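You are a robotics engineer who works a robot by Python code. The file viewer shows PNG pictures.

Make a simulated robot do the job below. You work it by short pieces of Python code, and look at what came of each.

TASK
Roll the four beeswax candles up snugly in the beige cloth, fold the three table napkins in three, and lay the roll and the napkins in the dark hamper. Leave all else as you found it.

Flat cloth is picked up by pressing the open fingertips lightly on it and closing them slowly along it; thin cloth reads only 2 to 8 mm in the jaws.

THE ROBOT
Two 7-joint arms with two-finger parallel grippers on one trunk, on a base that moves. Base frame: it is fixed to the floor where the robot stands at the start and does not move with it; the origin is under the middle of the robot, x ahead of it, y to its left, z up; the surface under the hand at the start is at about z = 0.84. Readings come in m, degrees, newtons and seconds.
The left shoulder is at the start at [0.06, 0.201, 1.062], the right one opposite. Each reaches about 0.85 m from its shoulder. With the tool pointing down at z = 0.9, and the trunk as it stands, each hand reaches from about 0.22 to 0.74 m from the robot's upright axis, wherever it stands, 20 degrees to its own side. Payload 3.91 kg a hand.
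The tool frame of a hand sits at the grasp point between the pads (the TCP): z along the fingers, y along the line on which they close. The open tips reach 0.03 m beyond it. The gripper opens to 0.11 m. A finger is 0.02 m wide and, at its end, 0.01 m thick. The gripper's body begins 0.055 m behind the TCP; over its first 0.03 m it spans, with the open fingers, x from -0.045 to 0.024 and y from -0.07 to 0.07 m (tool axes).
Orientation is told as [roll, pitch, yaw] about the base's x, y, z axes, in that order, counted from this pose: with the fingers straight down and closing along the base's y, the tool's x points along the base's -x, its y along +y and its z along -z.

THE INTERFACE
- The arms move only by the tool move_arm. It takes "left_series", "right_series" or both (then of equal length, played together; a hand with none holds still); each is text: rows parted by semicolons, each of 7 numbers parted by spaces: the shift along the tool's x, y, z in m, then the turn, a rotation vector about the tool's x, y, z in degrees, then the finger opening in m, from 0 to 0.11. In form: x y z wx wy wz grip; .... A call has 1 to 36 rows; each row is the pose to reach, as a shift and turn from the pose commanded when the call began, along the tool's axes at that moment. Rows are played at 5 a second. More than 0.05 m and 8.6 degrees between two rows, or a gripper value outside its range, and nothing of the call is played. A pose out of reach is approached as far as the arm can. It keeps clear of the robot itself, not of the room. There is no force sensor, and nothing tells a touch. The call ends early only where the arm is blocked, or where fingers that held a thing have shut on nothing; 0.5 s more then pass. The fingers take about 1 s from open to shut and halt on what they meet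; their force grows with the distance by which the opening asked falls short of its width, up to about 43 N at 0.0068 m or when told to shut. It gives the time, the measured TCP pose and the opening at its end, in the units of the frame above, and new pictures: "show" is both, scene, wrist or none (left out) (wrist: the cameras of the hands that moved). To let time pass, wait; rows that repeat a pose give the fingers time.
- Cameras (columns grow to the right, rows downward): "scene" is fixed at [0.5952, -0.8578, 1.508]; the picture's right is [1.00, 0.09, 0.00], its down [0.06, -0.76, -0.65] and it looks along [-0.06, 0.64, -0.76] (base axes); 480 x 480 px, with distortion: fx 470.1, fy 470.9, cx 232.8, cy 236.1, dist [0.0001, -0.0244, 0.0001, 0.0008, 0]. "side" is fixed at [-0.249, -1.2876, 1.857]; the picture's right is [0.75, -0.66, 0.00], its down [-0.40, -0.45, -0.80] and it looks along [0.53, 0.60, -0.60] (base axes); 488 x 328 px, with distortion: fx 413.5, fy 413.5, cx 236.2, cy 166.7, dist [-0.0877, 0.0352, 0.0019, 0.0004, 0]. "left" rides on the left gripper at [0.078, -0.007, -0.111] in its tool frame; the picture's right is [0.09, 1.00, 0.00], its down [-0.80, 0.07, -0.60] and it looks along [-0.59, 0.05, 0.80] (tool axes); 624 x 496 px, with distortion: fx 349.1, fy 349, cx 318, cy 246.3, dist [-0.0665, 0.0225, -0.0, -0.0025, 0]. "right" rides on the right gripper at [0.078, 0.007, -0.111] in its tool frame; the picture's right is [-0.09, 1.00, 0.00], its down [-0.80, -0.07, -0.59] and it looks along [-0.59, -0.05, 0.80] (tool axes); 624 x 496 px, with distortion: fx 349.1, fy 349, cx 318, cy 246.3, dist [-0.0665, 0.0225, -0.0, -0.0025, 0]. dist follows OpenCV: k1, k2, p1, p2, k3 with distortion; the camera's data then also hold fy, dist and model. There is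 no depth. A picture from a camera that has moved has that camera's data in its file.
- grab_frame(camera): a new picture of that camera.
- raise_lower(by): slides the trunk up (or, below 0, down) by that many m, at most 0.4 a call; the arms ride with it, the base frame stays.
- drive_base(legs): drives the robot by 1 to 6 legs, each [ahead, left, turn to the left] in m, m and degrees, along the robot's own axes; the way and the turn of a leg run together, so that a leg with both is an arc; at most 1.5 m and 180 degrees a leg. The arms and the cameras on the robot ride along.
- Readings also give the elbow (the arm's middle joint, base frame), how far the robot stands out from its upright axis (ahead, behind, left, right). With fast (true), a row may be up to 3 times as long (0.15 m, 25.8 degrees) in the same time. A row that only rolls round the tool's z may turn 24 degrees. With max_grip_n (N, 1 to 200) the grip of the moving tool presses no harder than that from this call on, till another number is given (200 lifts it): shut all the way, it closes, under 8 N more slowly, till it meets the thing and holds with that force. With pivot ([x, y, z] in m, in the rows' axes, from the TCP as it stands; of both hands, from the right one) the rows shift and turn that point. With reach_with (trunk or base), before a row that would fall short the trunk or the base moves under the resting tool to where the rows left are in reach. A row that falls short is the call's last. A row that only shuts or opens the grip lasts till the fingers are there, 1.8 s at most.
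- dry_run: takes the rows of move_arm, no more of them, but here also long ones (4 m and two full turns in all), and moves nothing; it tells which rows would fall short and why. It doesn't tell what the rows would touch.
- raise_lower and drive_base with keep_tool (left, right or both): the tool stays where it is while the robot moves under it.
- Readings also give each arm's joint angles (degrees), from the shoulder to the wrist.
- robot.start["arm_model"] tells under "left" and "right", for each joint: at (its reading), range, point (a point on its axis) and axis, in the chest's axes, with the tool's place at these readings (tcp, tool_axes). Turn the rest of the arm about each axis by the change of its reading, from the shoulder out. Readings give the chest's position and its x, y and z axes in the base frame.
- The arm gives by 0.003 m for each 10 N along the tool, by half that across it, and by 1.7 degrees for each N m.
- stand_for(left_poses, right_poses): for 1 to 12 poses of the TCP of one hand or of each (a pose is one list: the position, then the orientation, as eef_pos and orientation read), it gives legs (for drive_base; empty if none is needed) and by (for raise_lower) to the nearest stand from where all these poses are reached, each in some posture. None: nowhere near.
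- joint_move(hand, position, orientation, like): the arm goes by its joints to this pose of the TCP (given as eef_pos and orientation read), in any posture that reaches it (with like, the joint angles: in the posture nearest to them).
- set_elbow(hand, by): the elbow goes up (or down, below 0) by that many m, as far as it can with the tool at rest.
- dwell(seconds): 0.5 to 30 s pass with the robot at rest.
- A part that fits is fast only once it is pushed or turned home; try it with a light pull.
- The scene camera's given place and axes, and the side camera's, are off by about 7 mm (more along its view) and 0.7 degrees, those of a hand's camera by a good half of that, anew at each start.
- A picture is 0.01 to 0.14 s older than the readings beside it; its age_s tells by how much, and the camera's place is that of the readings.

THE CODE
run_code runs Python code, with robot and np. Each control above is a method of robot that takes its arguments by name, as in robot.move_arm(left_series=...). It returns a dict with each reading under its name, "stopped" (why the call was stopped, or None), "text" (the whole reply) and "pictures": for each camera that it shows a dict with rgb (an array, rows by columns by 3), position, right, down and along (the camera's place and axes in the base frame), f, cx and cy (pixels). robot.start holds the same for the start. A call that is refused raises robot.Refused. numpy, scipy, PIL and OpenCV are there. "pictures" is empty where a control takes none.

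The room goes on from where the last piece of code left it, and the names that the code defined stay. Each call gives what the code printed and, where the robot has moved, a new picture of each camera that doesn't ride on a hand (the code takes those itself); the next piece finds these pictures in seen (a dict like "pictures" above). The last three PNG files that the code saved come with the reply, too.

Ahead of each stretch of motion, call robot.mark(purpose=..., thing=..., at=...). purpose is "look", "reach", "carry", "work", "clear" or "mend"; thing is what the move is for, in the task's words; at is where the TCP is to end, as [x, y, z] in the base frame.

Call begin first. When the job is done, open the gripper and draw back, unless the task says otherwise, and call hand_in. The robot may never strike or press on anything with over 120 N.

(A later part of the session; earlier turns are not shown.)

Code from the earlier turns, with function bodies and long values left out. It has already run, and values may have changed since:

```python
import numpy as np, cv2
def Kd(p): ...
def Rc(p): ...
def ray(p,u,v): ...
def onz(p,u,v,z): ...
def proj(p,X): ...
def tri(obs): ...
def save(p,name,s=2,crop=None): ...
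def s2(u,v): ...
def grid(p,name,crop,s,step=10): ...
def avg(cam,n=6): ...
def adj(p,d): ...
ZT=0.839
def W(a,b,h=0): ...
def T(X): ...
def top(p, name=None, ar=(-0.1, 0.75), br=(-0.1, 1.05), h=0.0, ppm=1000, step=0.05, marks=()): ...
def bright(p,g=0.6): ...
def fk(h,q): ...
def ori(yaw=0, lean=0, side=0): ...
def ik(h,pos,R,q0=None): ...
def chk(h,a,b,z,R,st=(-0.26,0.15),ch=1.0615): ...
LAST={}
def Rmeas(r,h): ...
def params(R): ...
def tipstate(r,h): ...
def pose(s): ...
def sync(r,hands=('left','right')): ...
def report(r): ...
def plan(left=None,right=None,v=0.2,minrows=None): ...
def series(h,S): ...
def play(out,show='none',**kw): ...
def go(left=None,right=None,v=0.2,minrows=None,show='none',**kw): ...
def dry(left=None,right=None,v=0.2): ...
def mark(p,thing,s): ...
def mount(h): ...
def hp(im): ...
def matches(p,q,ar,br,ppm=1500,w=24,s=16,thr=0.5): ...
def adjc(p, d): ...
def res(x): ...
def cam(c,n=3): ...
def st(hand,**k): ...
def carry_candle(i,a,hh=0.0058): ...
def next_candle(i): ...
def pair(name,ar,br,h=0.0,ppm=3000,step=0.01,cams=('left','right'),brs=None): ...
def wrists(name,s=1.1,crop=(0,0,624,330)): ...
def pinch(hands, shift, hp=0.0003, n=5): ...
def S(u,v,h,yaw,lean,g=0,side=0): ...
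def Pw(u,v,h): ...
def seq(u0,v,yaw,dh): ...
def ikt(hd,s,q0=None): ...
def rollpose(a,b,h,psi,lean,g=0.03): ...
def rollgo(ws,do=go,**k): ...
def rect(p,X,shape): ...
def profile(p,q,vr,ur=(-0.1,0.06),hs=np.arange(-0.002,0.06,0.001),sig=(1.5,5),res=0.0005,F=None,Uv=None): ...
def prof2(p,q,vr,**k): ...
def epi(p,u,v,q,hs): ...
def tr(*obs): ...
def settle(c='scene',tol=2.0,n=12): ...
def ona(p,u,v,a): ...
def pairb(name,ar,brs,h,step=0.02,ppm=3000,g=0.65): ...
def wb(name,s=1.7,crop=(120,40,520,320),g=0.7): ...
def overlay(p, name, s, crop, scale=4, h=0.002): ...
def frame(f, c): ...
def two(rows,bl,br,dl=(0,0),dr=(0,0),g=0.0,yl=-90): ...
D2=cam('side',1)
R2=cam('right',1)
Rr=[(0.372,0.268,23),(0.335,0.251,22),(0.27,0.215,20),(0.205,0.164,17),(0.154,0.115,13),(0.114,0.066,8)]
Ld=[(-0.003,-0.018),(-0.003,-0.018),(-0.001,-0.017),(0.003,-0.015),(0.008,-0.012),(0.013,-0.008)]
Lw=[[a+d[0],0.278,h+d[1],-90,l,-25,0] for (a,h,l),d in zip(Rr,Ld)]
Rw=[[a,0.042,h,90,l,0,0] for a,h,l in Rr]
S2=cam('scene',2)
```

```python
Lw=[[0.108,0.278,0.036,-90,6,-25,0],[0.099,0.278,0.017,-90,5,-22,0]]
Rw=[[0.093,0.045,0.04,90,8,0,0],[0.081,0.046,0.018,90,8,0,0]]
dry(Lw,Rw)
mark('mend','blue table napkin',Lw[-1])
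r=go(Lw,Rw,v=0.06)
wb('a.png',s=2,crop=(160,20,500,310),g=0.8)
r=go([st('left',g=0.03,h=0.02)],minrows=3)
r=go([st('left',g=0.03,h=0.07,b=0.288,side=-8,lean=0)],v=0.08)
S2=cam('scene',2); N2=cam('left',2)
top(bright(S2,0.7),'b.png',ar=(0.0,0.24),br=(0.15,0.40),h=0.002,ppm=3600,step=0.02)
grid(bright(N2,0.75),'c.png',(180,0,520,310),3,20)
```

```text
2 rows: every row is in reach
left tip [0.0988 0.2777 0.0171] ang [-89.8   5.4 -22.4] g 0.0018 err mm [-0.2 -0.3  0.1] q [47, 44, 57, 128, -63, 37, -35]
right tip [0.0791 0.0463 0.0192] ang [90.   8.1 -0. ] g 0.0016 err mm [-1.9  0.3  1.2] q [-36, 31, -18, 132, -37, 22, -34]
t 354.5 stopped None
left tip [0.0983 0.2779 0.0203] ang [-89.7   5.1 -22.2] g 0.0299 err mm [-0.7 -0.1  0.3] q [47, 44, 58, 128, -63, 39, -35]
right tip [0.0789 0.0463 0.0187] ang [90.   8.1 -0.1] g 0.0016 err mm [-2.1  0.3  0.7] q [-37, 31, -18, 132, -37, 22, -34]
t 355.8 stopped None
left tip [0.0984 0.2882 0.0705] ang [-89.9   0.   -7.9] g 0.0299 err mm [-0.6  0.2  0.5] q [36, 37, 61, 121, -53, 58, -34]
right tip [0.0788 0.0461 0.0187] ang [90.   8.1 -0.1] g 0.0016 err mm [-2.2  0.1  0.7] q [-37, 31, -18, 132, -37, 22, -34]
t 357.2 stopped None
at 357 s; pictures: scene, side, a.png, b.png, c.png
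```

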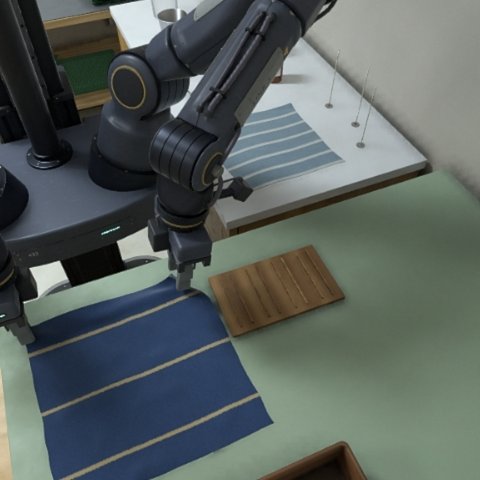

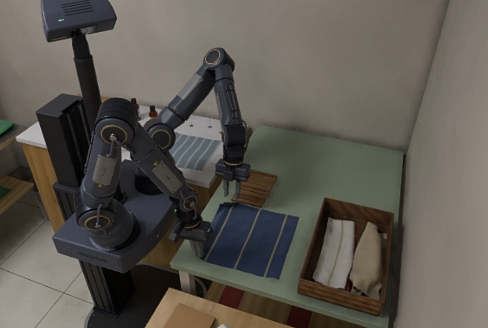

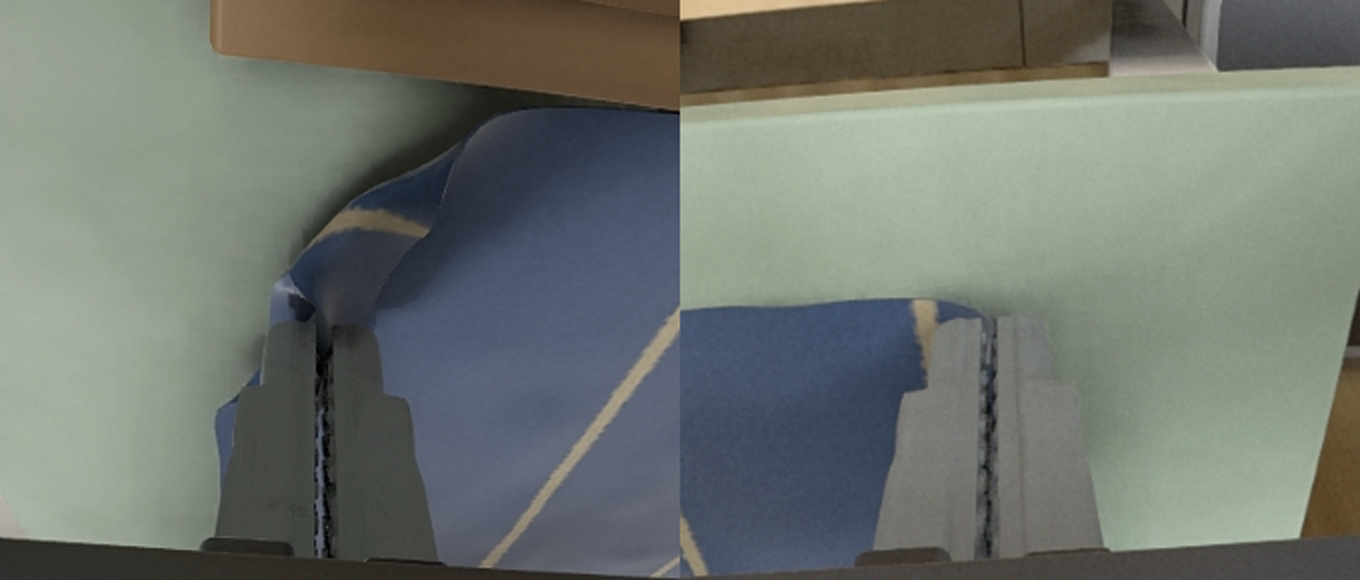

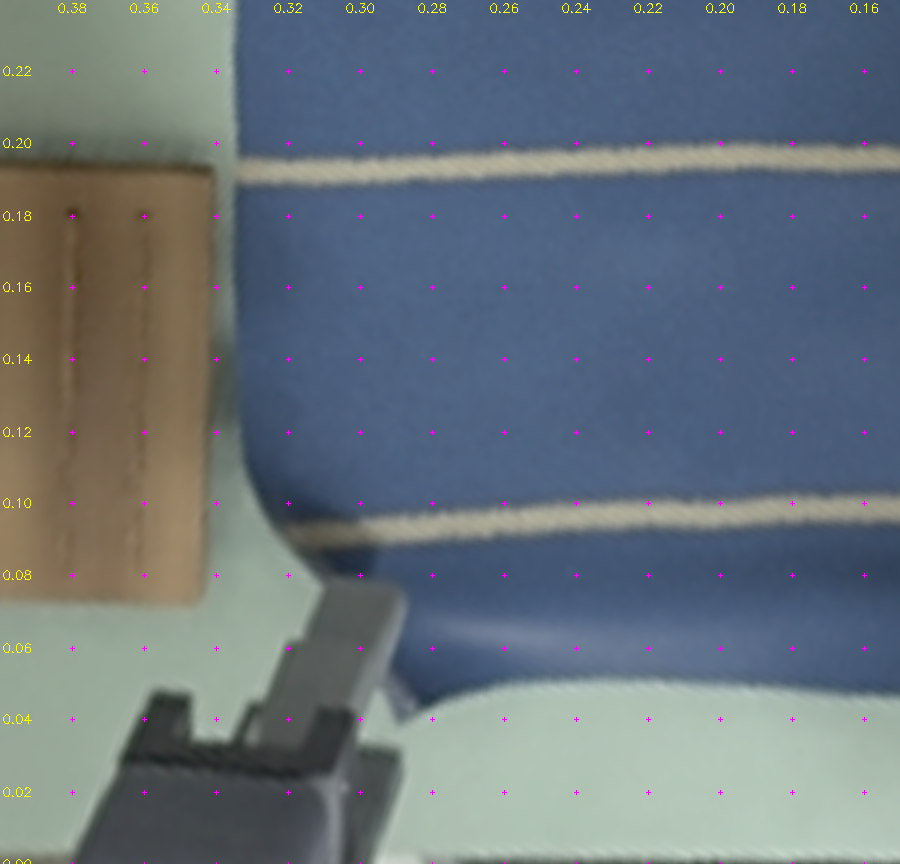

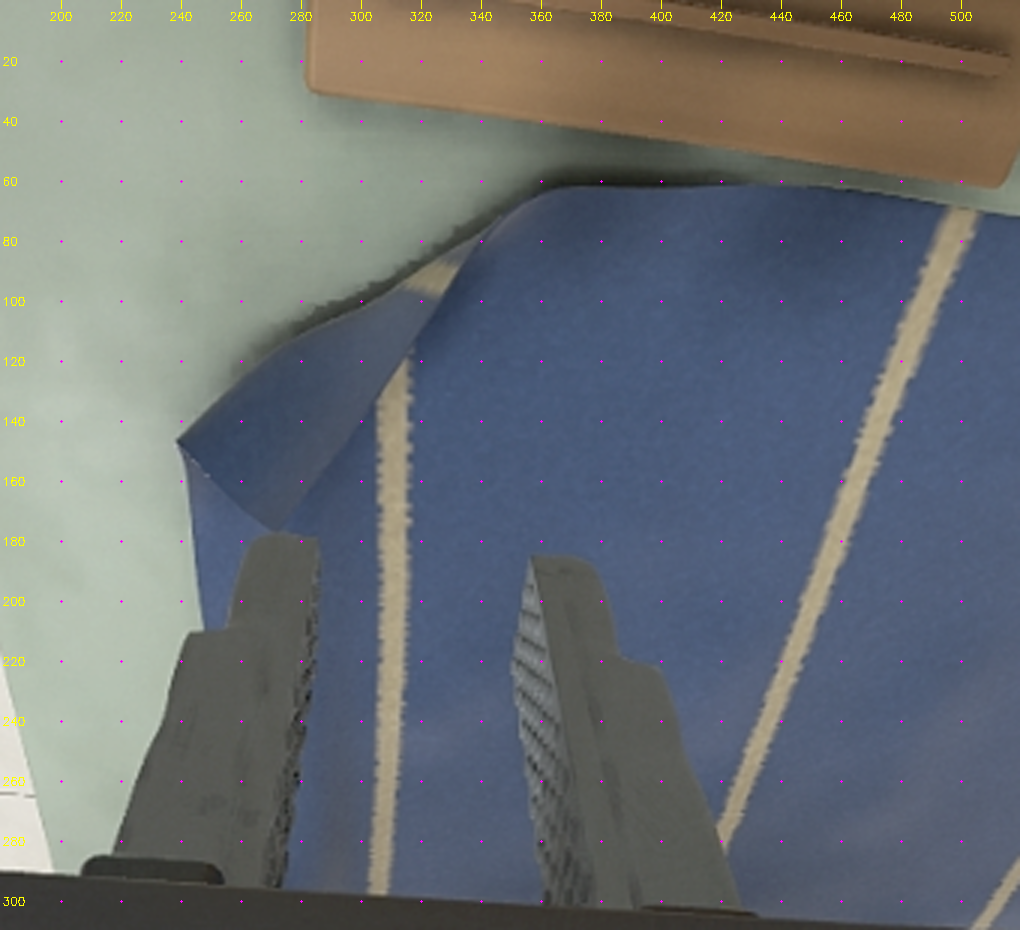

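```python
D2=cam('side',4)
grid(bright(D2,0.5),'a.png',(205,180,265,225),16,5)
grid(bright(S2,0.55),'b.png',(150,255,230,320),12,10)
for uv in [(272,176.5),(238.5,146),(328,95)]:
    print(uv)
    for h in (0.005,0.015,0.025,0.035,0.045):
        X=onz(N2,*uv,ZT+h); print(h,np.round(T(X)[:2],4),np.round(proj(S2,X)[0],1),np.round(proj(D2,X)[0],1))
```

```text
(272, 176.5)
0.005 [0.0694 0.2564] [157.9 292.3] [220.5 213.8]
0.015 [0.0706 0.263 ] [161.2 288.3] [221.4 210.6]
0.025 [0.0717 0.2697] [164.5 284.1] [222.3 207.4]
0.035 [0.0729 0.2763] [167.9 279.9] [223.2 204.2]
0.045 [0.074 0.283] [171.4 275.6] [224.2 201. ]
(238.5, 146)
0.005 [0.0492 0.2766] [165.7 279.2] [217.4 208.8]
0.015 [0.0514 0.2822] [168.6 275.8] [218.4 205.9]
0.025 [0.0536 0.2878] [171.5 272.3] [219.5 203. ]
0.035 [0.0558 0.2934] [174.6 268.7] [220.6 200.1]
0.045 [0.058 0.299] [177.6 265.1] [221.6 197.2]
(328, 95)
0.005 [0.1004 0.3121] [195.4 295.7] [234.1 205.8]
0.015 [0.0999 0.3158] [197.1 291.5] [234.3 203.1]
0.025 [0.0994 0.3196] [198.8 287.2] [234.5 200.4]
0.035 [0.099  0.3234] [200.5 282.8] [234.7 197.6]
0.045 [0.0985 0.3271] [202.3 278.3] [234.9 194.8]
at 357 s; pictures: a.png, b.png
```

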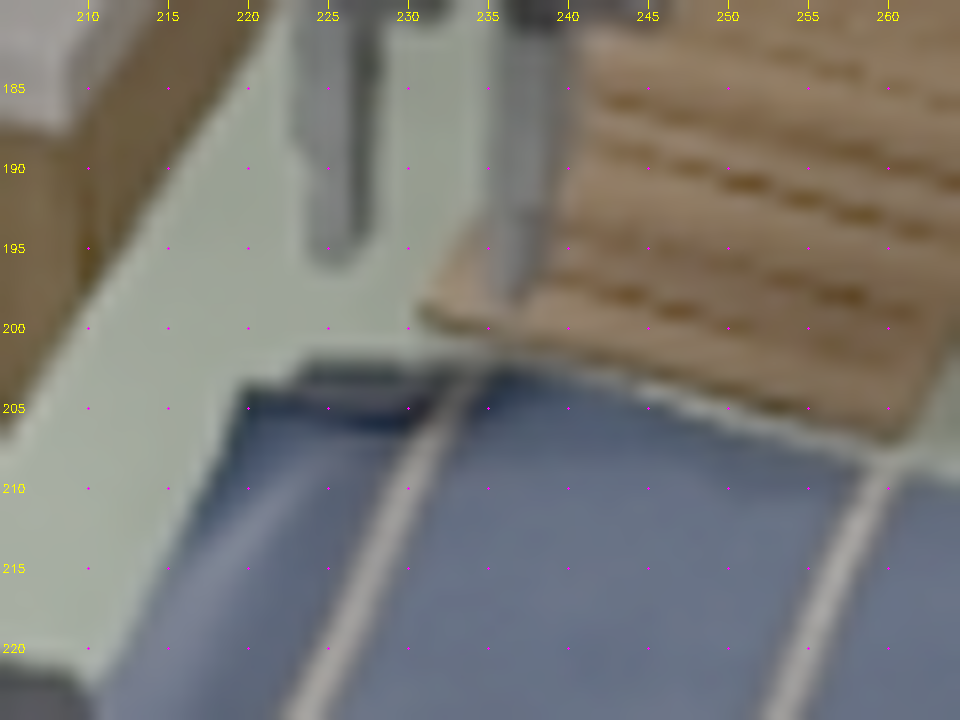

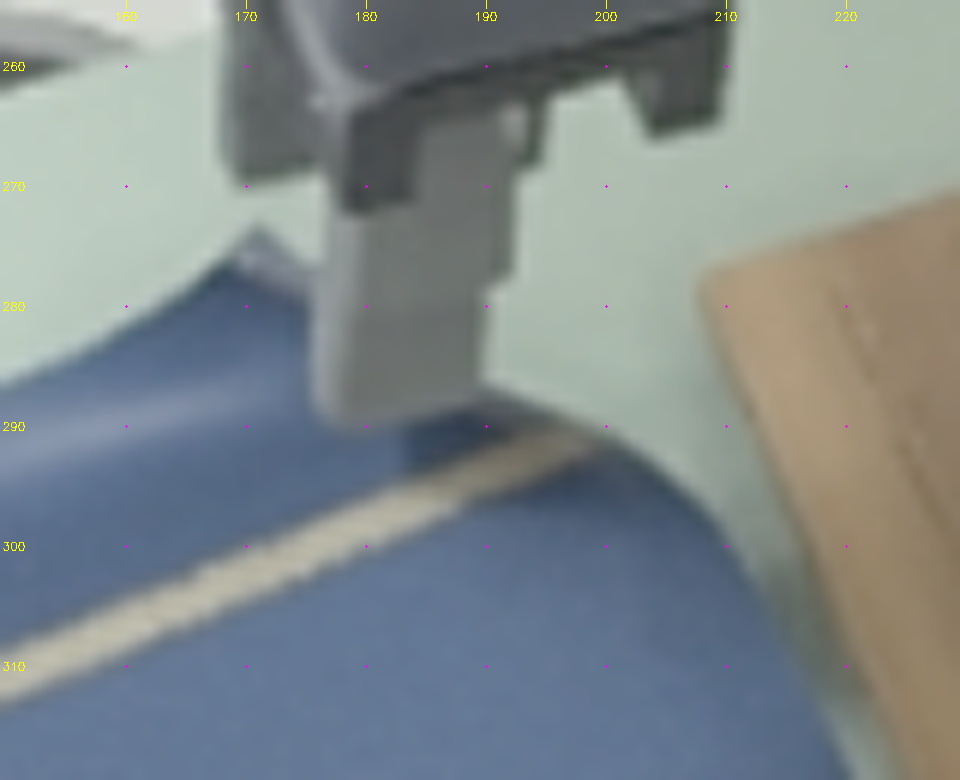

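```python
Lw=[[0.099,0.263,0.055,-68,0,-2,0.012],[0.096,0.263,0.02,-56,0,0,0.012],[0.088,0.273,0.011,-55,0,0,0.012],[0.072,0.297,0.008,-55,0,0,0.012],[0.056,0.319,0.006,-55,0,0,0.012],[0.054,0.321,0.018,-60,0,0,0.02],[0.066,0.318,0.045,-88,0,0,0.042]]
dry(Lw)
mark('mend','blue table napkin',Lw[4])
r=go(Lw,v=[0.1,0.08,0.05,0.045,0.045,0.05,0.08])
S2=cam('scene',2); N2=cam('left',2)
top(bright(S2,0.7),'b.png',ar=(0.0,0.40),br=(0.0,0.40),h=0.002,ppm=2400,step=0.05)
grid(bright(N2,0.75),'c.png',(180,0,520,310),3,20)
top(bright(N2,0.75),'a.png',ar=(0.0,0.16),br=(0.22,0.37),h=0.002,ppm=5000,step=0.01)
```

```text
13 rows: every row is in reach
left tip [0.0657 0.3181 0.0456] ang [-88.1  -0.3  -0.2] g 0.0419 err mm [-0.3  0.1  0.6] q [33, 33, 54, 128, -58, 56, -27]
right tip [0.0789 0.0462 0.0188] ang [90.   8.1 -0.1] g 0.0016 err mm [-2.1  0.2  0.8] q [-37, 31, -18, 132, -37, 22, -34]
t 361.6 stopped None
at 362 s; pictures: scene, side, b.png, c.png, a.png
```

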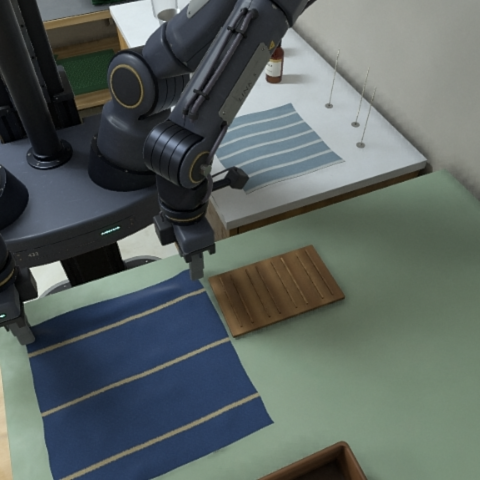

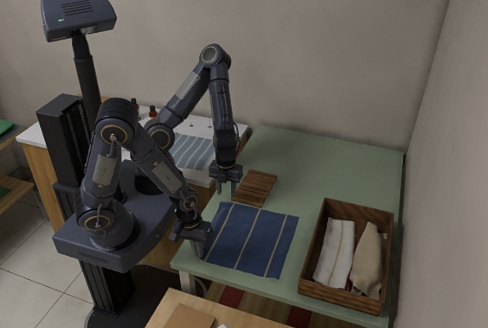

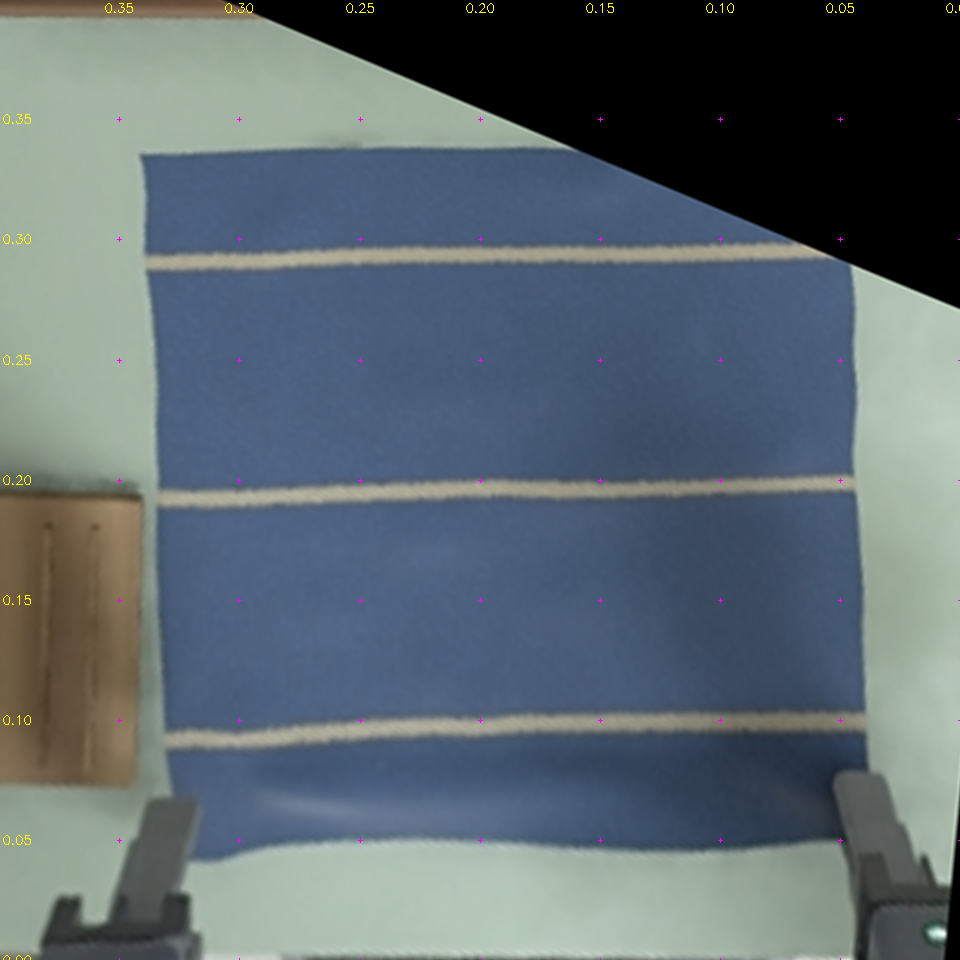

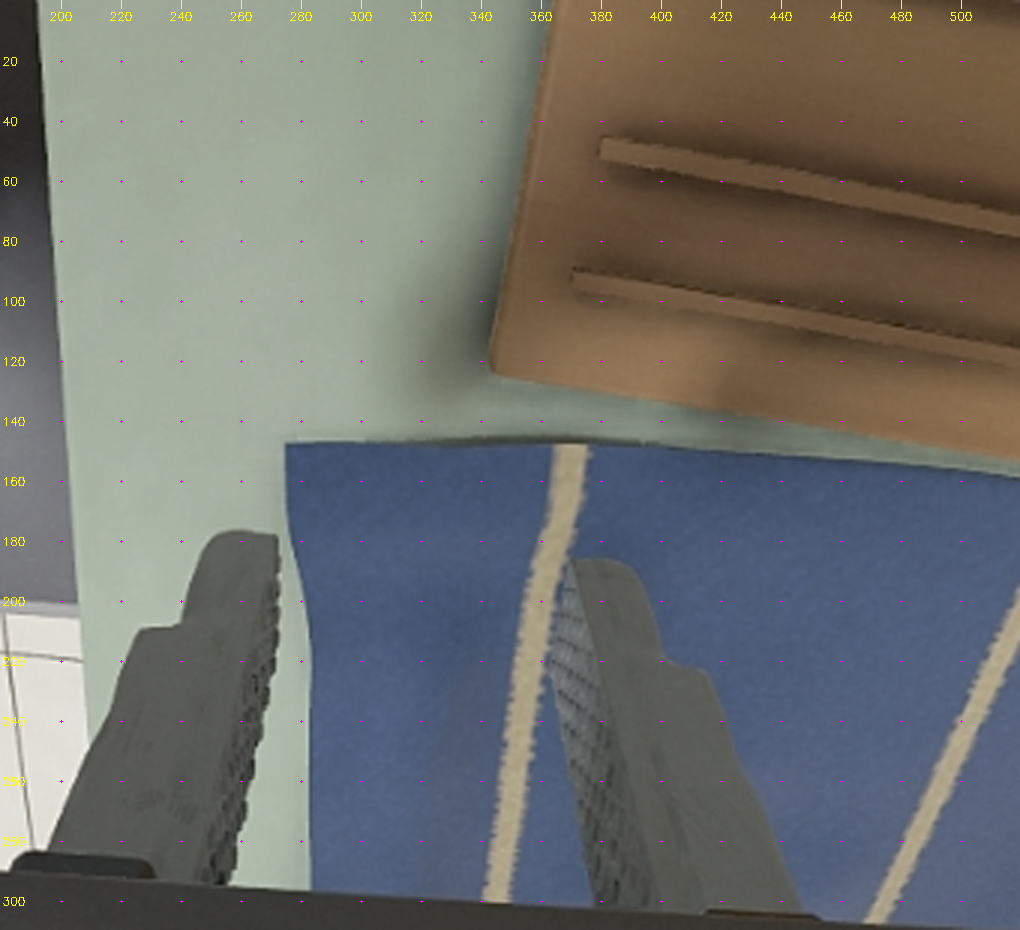

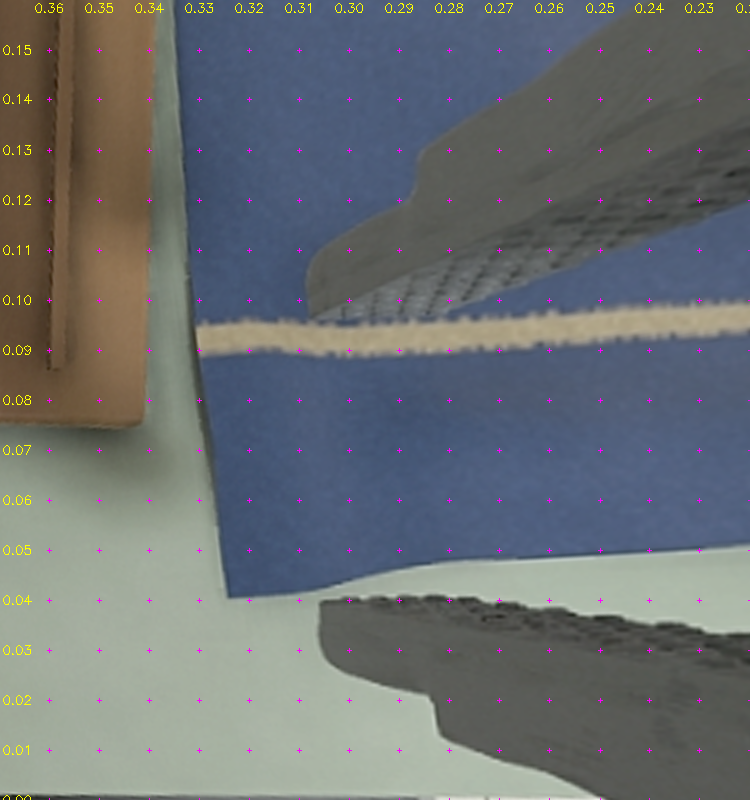

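```python
mark('reach','near corner of the blue table napkin',[0.06,0.314,0,-90,0,0,0])
r=go([[0.0595,0.314,0.018,-90,0,0,0.042],[0.0595,0.314,-0.001,-90,0,0,0.042]],v=[0.08,0.05])
mark('work','blue table napkin',[0.197,0.32,0.017,-90,-30,0,0])
r=pinch(['left'],(0.02,0),hp=None,n=8)
wb('a.png',s=2,crop=(160,60,500,310),g=0.8)
if tipstate(LAST['r'],'left')[6]>0.0012:
    Lw=[[0.09,0.315,0.028,-90,0,0,0],[0.132,0.317,0.058,-90,-8,0,0],[0.175,0.319,0.045,-90,-20,0,0],[0.2,0.32,0.017,-90,-30,0,0]]
    Rw=[[0.094,0.047,0.042,90,4,0,0],[0.142,0.049,0.071,90,-8,0,0],[0.19,0.051,0.052,90,-20,0,0],[0.222,0.052,0.018,90,-32,0,0]]
    r=go(Lw,Rw,v=0.085)
    S2=cam('scene',1)
    top(bright(S2,0.7),'b.png',ar=(0.1,0.40),br=(-0.02,0.40),h=0.004,ppm=2400,step=0.05)
    pairb('c.png',(0.12,0.37),[(0.19,0.37),(-0.01,0.17)],0.004,g=0.8)
```

```text
left tip [0.0585 0.3132 0.002 ] ang [-89.8   0.3  -0.1] g 0.0416 err mm [-1.  -0.8  3. ] q [29, 40, 46, 131, -70, 51, -19]
right tip [0.0785 0.0461 0.0189] ang [90.   8.2 -0. ] g 0.0016 err mm [-2.5  0.1  0.9] q [-37, 31, -18, 132, -37, 22, -33]
t 362.7 stopped None
left tip [0.0778 0.3128 0.0021] ang [-90.1   0.2   0.1] g 0.0044 err mm [-1.7 -1.2  3.1] q [29, 42, 47, 127, -69, 54, -22]
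right tip [0.0787 0.0461 0.0185] ang [90.   8.1 -0.1] g 0.0016 err mm [-2.3  0.1  0.5] q [-37, 31, -18, 132, -37, 22, -34]
t 364.6 stopped None
left tip [0.1994 0.3197 0.0173] ang [-89.9 -29.7  -0.1] g 0.0021 err mm [-0.6 -0.3  0.3] q [18, 65, 43, 72, -47, 95, -55]
right tip [0.2194 0.0523 0.0188] ang [ 90.1 -31.8  -0.3] g 0.0016 err mm [-2.6  0.3  0.8] q [-10, 63, -2, 64, -10, 88, -71]
t 367.7 stopped None
at 368 s; pictures: scene, side, a.png, b.png, c.png
```

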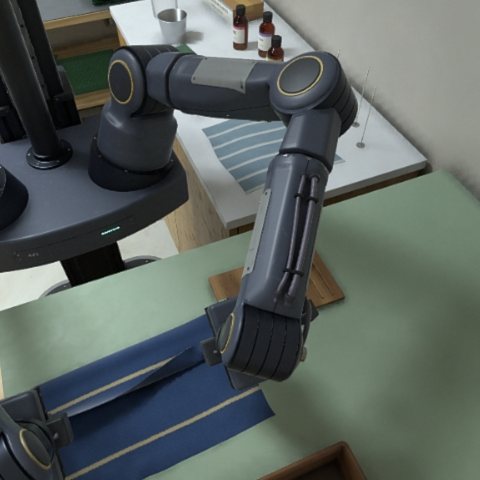

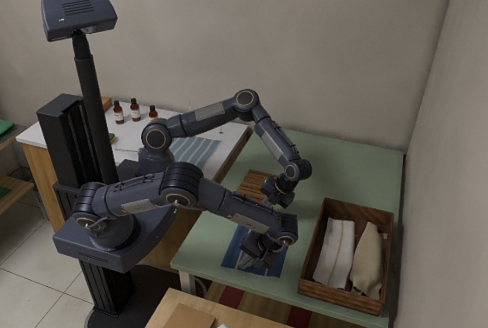

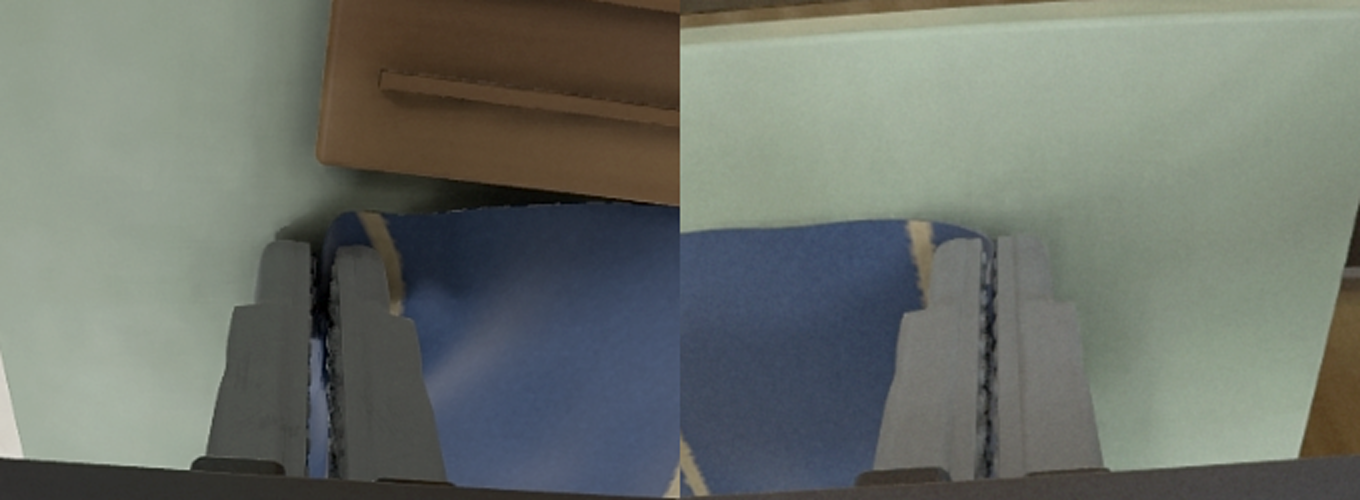

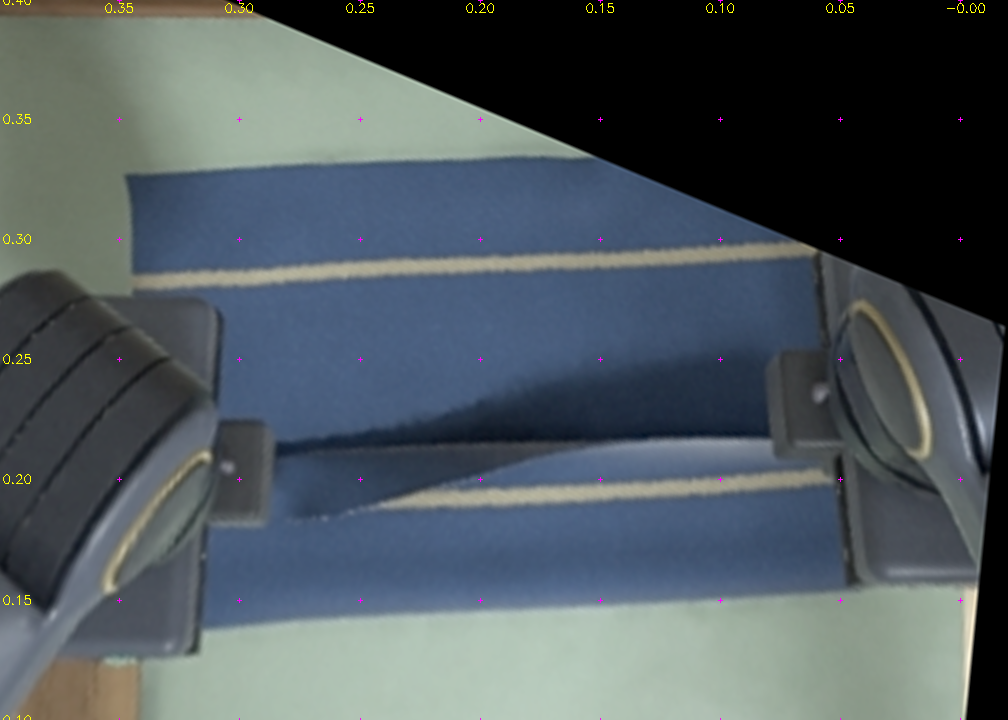

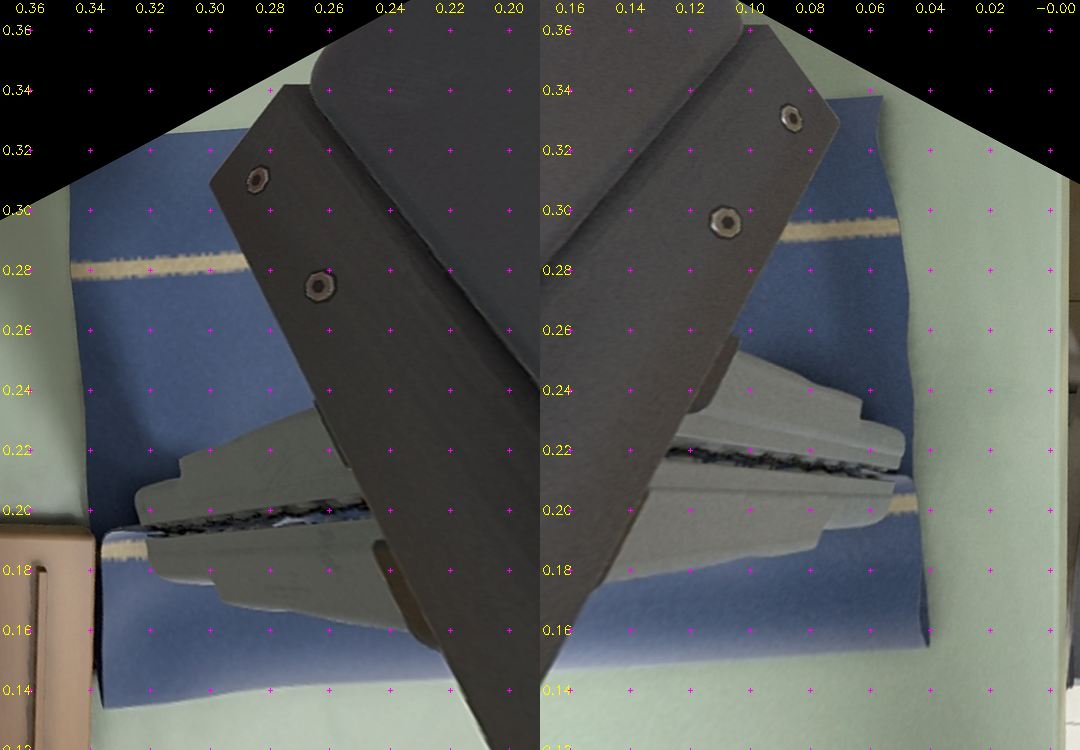

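```python
r=go([st('left',a=0.193,h=0.016,b=0.322)],[st('right',a=0.212,b=0.053,h=0.017)],v=0.04)
mark('clear','blue table napkin',st('left',h=0.02))
r=go([st('left',g=0.018)],[st('right',g=0.014)],minrows=1)
wb('a.png',s=2,crop=(160,60,500,310),g=0.8)
Lw=[[0.208,0.323,0.016,-90,-17,0,0.024],[0.232,0.325,0.009,-90,-4,0,0.03],[0.257,0.327,0.012,-90,0,0,0.036],[0.306,0.333,0.036,-90,0,0,0.043]]
Rw=[[0.226,0.054,0.018,90,-18,0,0.022],[0.248,0.055,0.010,90,-4,0,0.03],[0.273,0.058,0.013,90,0,0,0.036],[0.32,0.067,0.035,90,0,0,0.043]]
mark('work','blue table napkin',Lw[2])
r=go(Lw,Rw,v=[0.05,0.05,0.06,0.1])
S2=cam('scene',1)
top(bright(S2,0.7),'b.png',ar=(0.1,0.40),br=(-0.02,0.40),h=0.003,ppm=2400,step=0.05)
pairb('c.png',(0.12,0.37),[(0.20,0.38),(0.01,0.19)],0.002,g=0.8)
```

```text
left tip [0.1921 0.3217 0.0168] ang [-89.9 -29.8  -0.1] g 0.0021 err mm [-0.9 -0.3  0.8] q [19, 64, 43, 75, -47, 94, -54]
right tip [0.2101 0.0532 0.0177] ang [ 90.1 -31.9  -0.2] g 0.0016 err mm [-1.9  0.2  0.7] q [-10, 62, -2, 67, -10, 86, -70]
t 368.7 stopped None
left tip [0.193  0.3217 0.0163] ang [-89.9 -29.8  -0.2] g 0.0179 err mm [-0.  -0.3  0.3] q [19, 64, 43, 74, -47, 94, -54]
right tip [0.2098 0.053  0.0181] ang [ 90.1 -31.9  -0.3] g 0.0138 err mm [-2.2  0.   1.1] q [-10, 62, -2, 67, -10, 86, -70]
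t 369.5 stopped None
left tip [0.3049 0.3326 0.036 ] ang [-89.9   0.   -0.3] g 0.043 err mm [-1.1 -0.4  0. ] q [20, 59, 46, 75, -61, 75, -54]
right tip [0.3176 0.0672 0.0359] ang [90.1  0.1 -0.1] g 0.0428 err mm [-2.4  0.2  0.9] q [-15, 55, -4, 71, -19, 60, -66]
t 372.0 stopped None
at 372 s; pictures: scene, side, a.png, b.png, c.png
```

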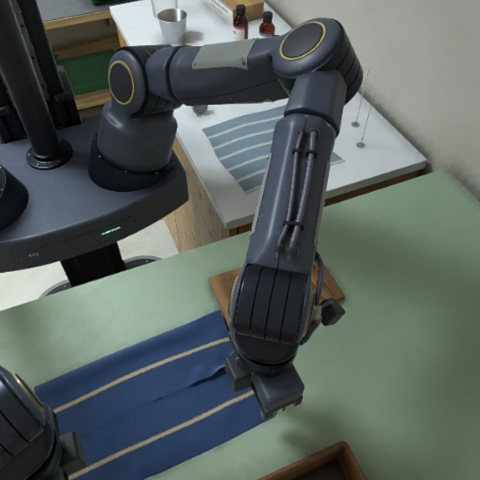

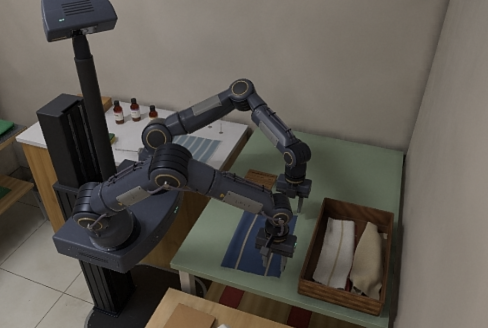

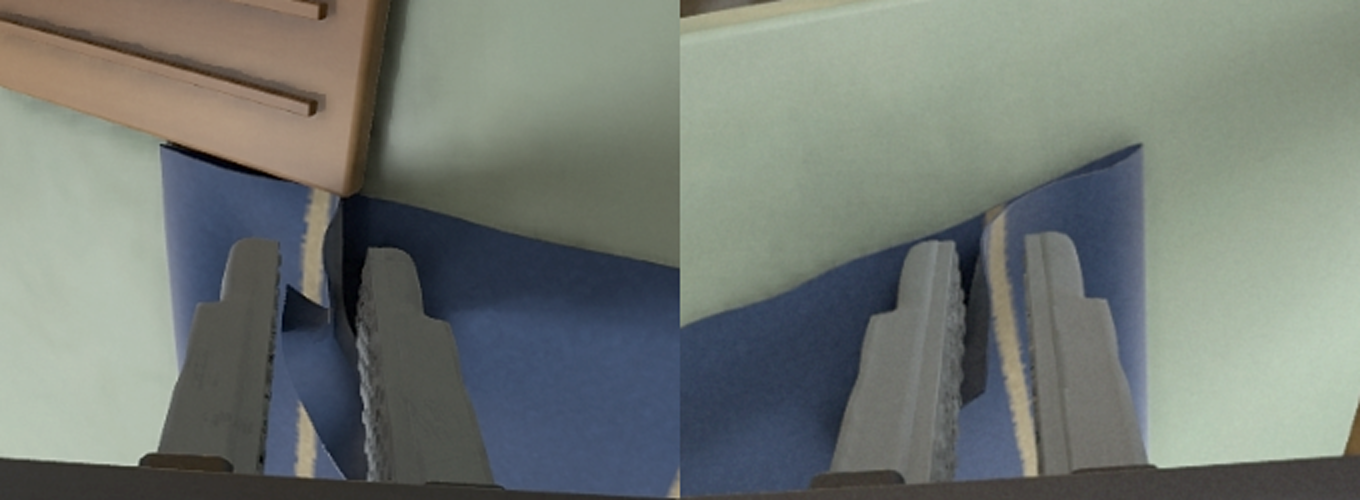

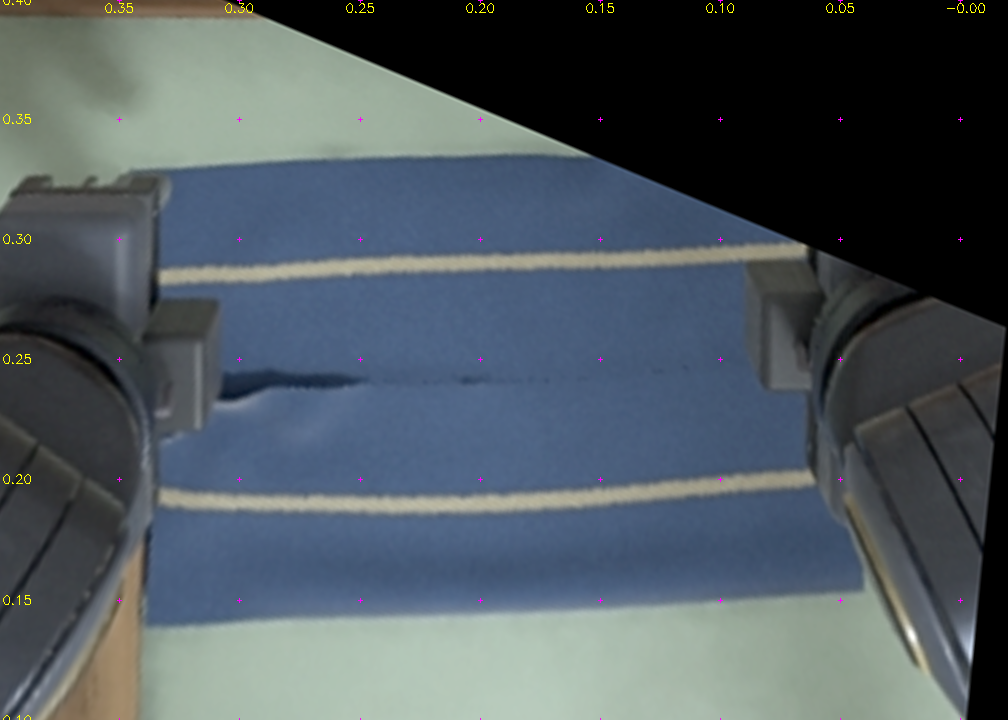

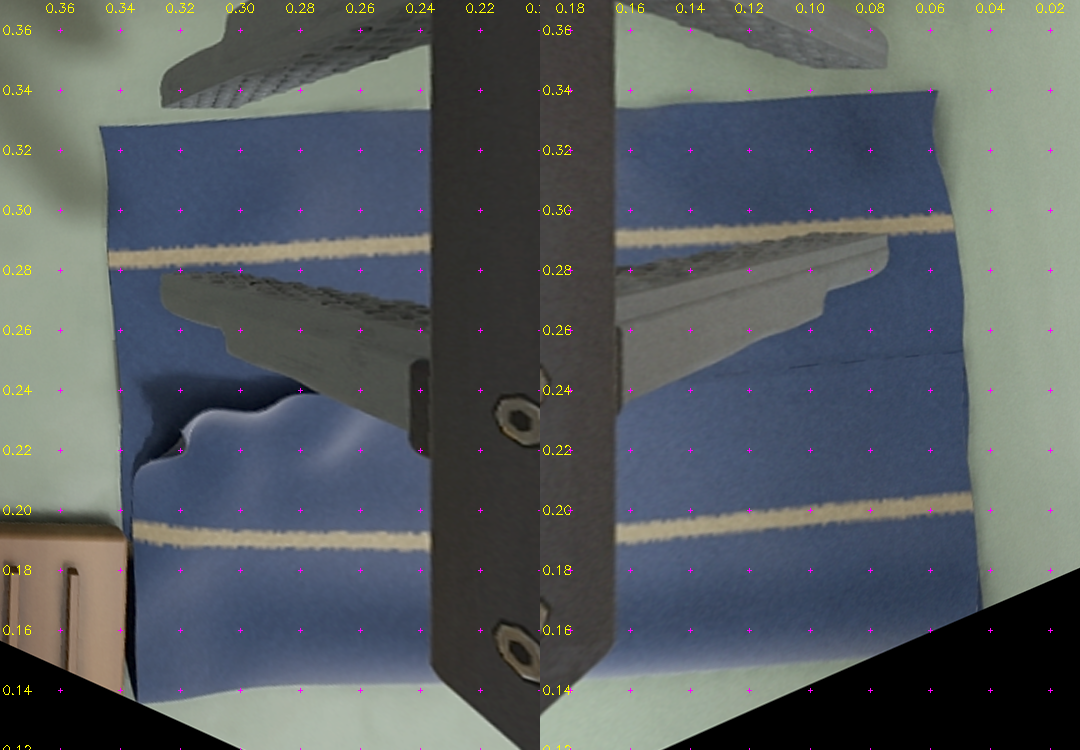

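```python
Lw=[[0.258,0.329,0.042,-90,0,0,0.043],[0.227,0.326,0.032,-90,0,0,0.043],[0.229,0.326,0.014,-90,0,0,0.043],[0.245,0.327,0.005,-90,0,0,0.043],[0.2465,0.327,0.001,-90,0,0,0.043],[0.25,0.328,0.014,-90,0,0,0.043],[0.285,0.332,0.034,-90,0,0,0.043],[0.3105,0.333,0.025,-90,0,0,0.043]]
mark('mend','blue table napkin',Lw[4])
r=go(Lw,v=[0.12,0.09,0.06,0.04,0.02,0.05,0.1,0.08])
pairb('c.png',(0.12,0.37),[(0.20,0.38),(0.01,0.19)],0.002,g=0.8)
wb('a.png',s=2,crop=(100,60,440,310),g=0.8)
```

```text
left tip [0.3103 0.3327 0.0249] ang [-89.9   0.   -0.3] g 0.043 err mm [-0.2 -0.3 -0.1] q [19, 60, 45, 74, -61, 74, -55]
right tip [0.3176 0.0671 0.0359] ang [90.1  0.1 -0.1] g 0.0428 err mm [-2.4  0.1  0.9] q [-15, 55, -4, 71, -19, 60, -66]
t 375.3 stopped None
at 375 s; pictures: scene, side, c.png, a.png
```

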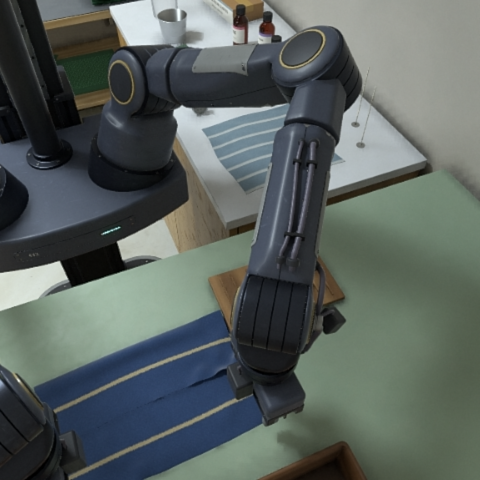

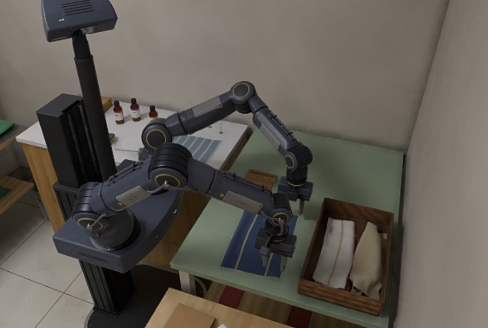

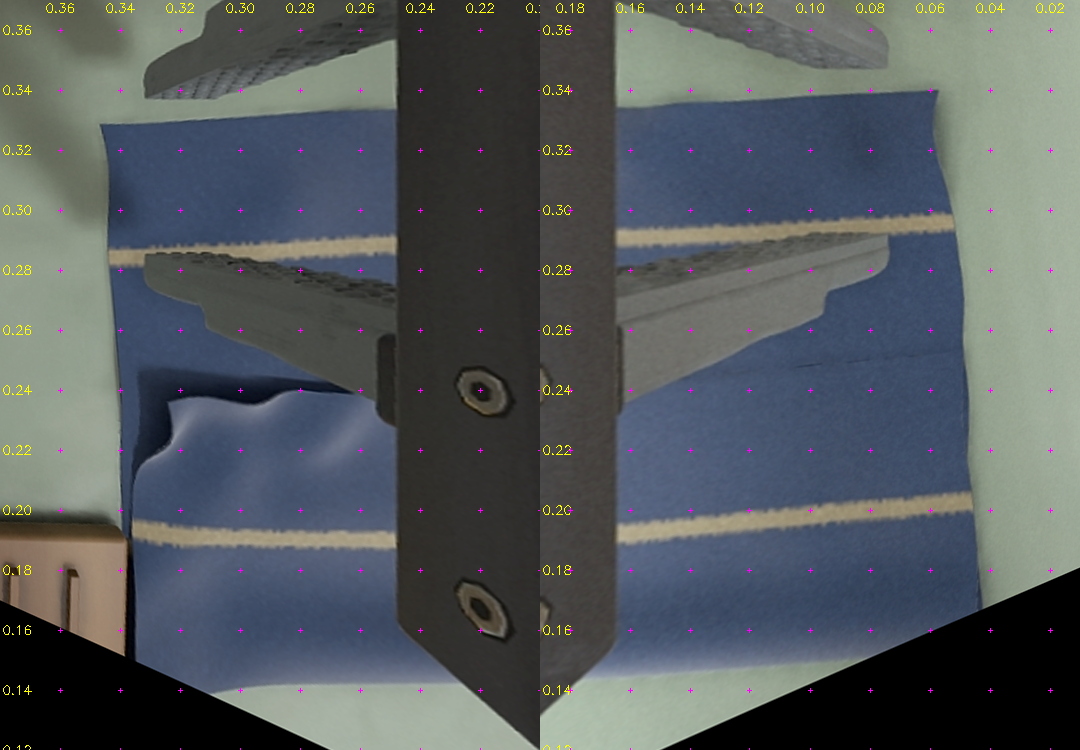

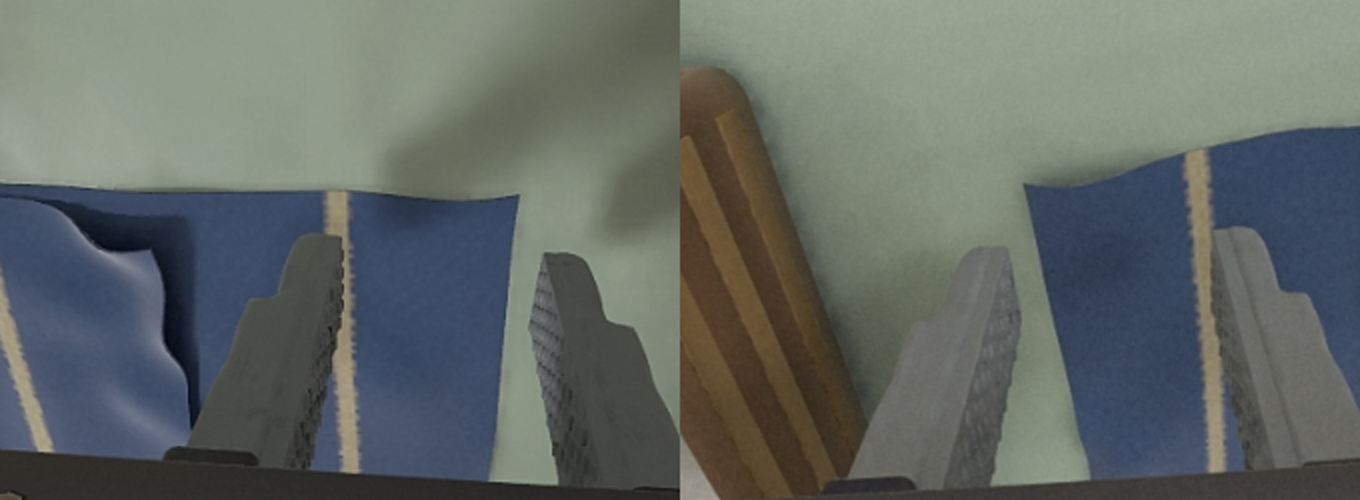

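```python
mark('reach','far edge of the blue table napkin',[0.3115,0.332,0,-90,0,0,0])
r=go([[0.3115,0.332,0.013,-90,0,0,0.043],[0.3115,0.332,-0.001,-90,0,0,0.043]],[[0.323,0.068,0.016,90,0,0,0.043],[0.323,0.068,-0.0015,90,0,0,0.043]],v=[0.08,0.05])
mark('work','blue table napkin',[0.191,0.324,0.017,-90,14,0,0])
r=pinch(['left','right'],(-0.0205,0),hp=None,n=8)
wb('a.png',s=2,crop=(160,60,500,310),g=0.8)
gl,gr=tipstate(LAST['r'],'left')[6],tipstate(LAST['r'],'right')[6]
if min(gl,gr)>0.0012:
    Lw=[[0.284,0.331,0.024,-90,0,0,0],[0.25,0.329,0.046,-90,5,0,0],[0.213,0.326,0.037,-90,10,0,0],[0.191,0.324,0.017,-90,14,0,0]]
    Rw=[[0.296,0.067,0.023,90,0,0,0],[0.263,0.064,0.045,90,5,0,0],[0.226,0.061,0.036,90,10,0,0],[0.205,0.059,0.016,90,14,0,0]]
    r=go(Lw,Rw,v=0.07)
    S2=cam('scene',1)
    top(bright(S2,0.7),'b.png',ar=(0.1,0.32),br=(-0.02,0.39),h=0.006,ppm=2600,step=0.05)
    pairb('c.png',(0.11,0.30),[(0.2,0.37),(0.01,0.18)],0.005,g=0.8,ppm=3300)
```

```text
left tip [0.3109 0.3317 0.0022] ang [-89.9   0.1  -0.3] g 0.0428 err mm [-0.6 -0.3  3.2] q [19, 62, 43, 74, -62, 71, -54]
right tip [0.321  0.0681 0.0018] ang [90.1  0.2 -0.1] g 0.0426 err mm [-2.   0.1  3.3] q [-14, 59, -4, 70, -20, 56, -66]
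t 376.1 stopped None
left tip [0.292  0.3314 0.0021] ang [-89.8  -0.   -0. ] g 0.0053 err mm [ 1.  -0.6  3.1] q [20, 60, 43, 79, -63, 70, -51]
right tip [0.3023 0.068  0.0018] ang [90.   0.2 -0.1] g 0.0018 err mm [-0.2 -0.   3.3] q [-14, 56, -5, 76, -20, 54, -64]
t 378.2 stopped None
left tip [0.1902 0.324  0.0171] ang [-89.8  13.9   0.1] g 0.0018 err mm [-0.8 -0.   0.1] q [27, 43, 43, 116, -79, 49, -24]
right tip [0.2026 0.0593 0.0166] ang [89.8 13.8 -0.3] g 0.0018 err mm [-2.4  0.3  0.6] q [-31, 41, -18, 112, -31, 24, -45]
t 380.9 stopped None
at 381 s; pictures: scene, side, a.png, b.png, c.png
```

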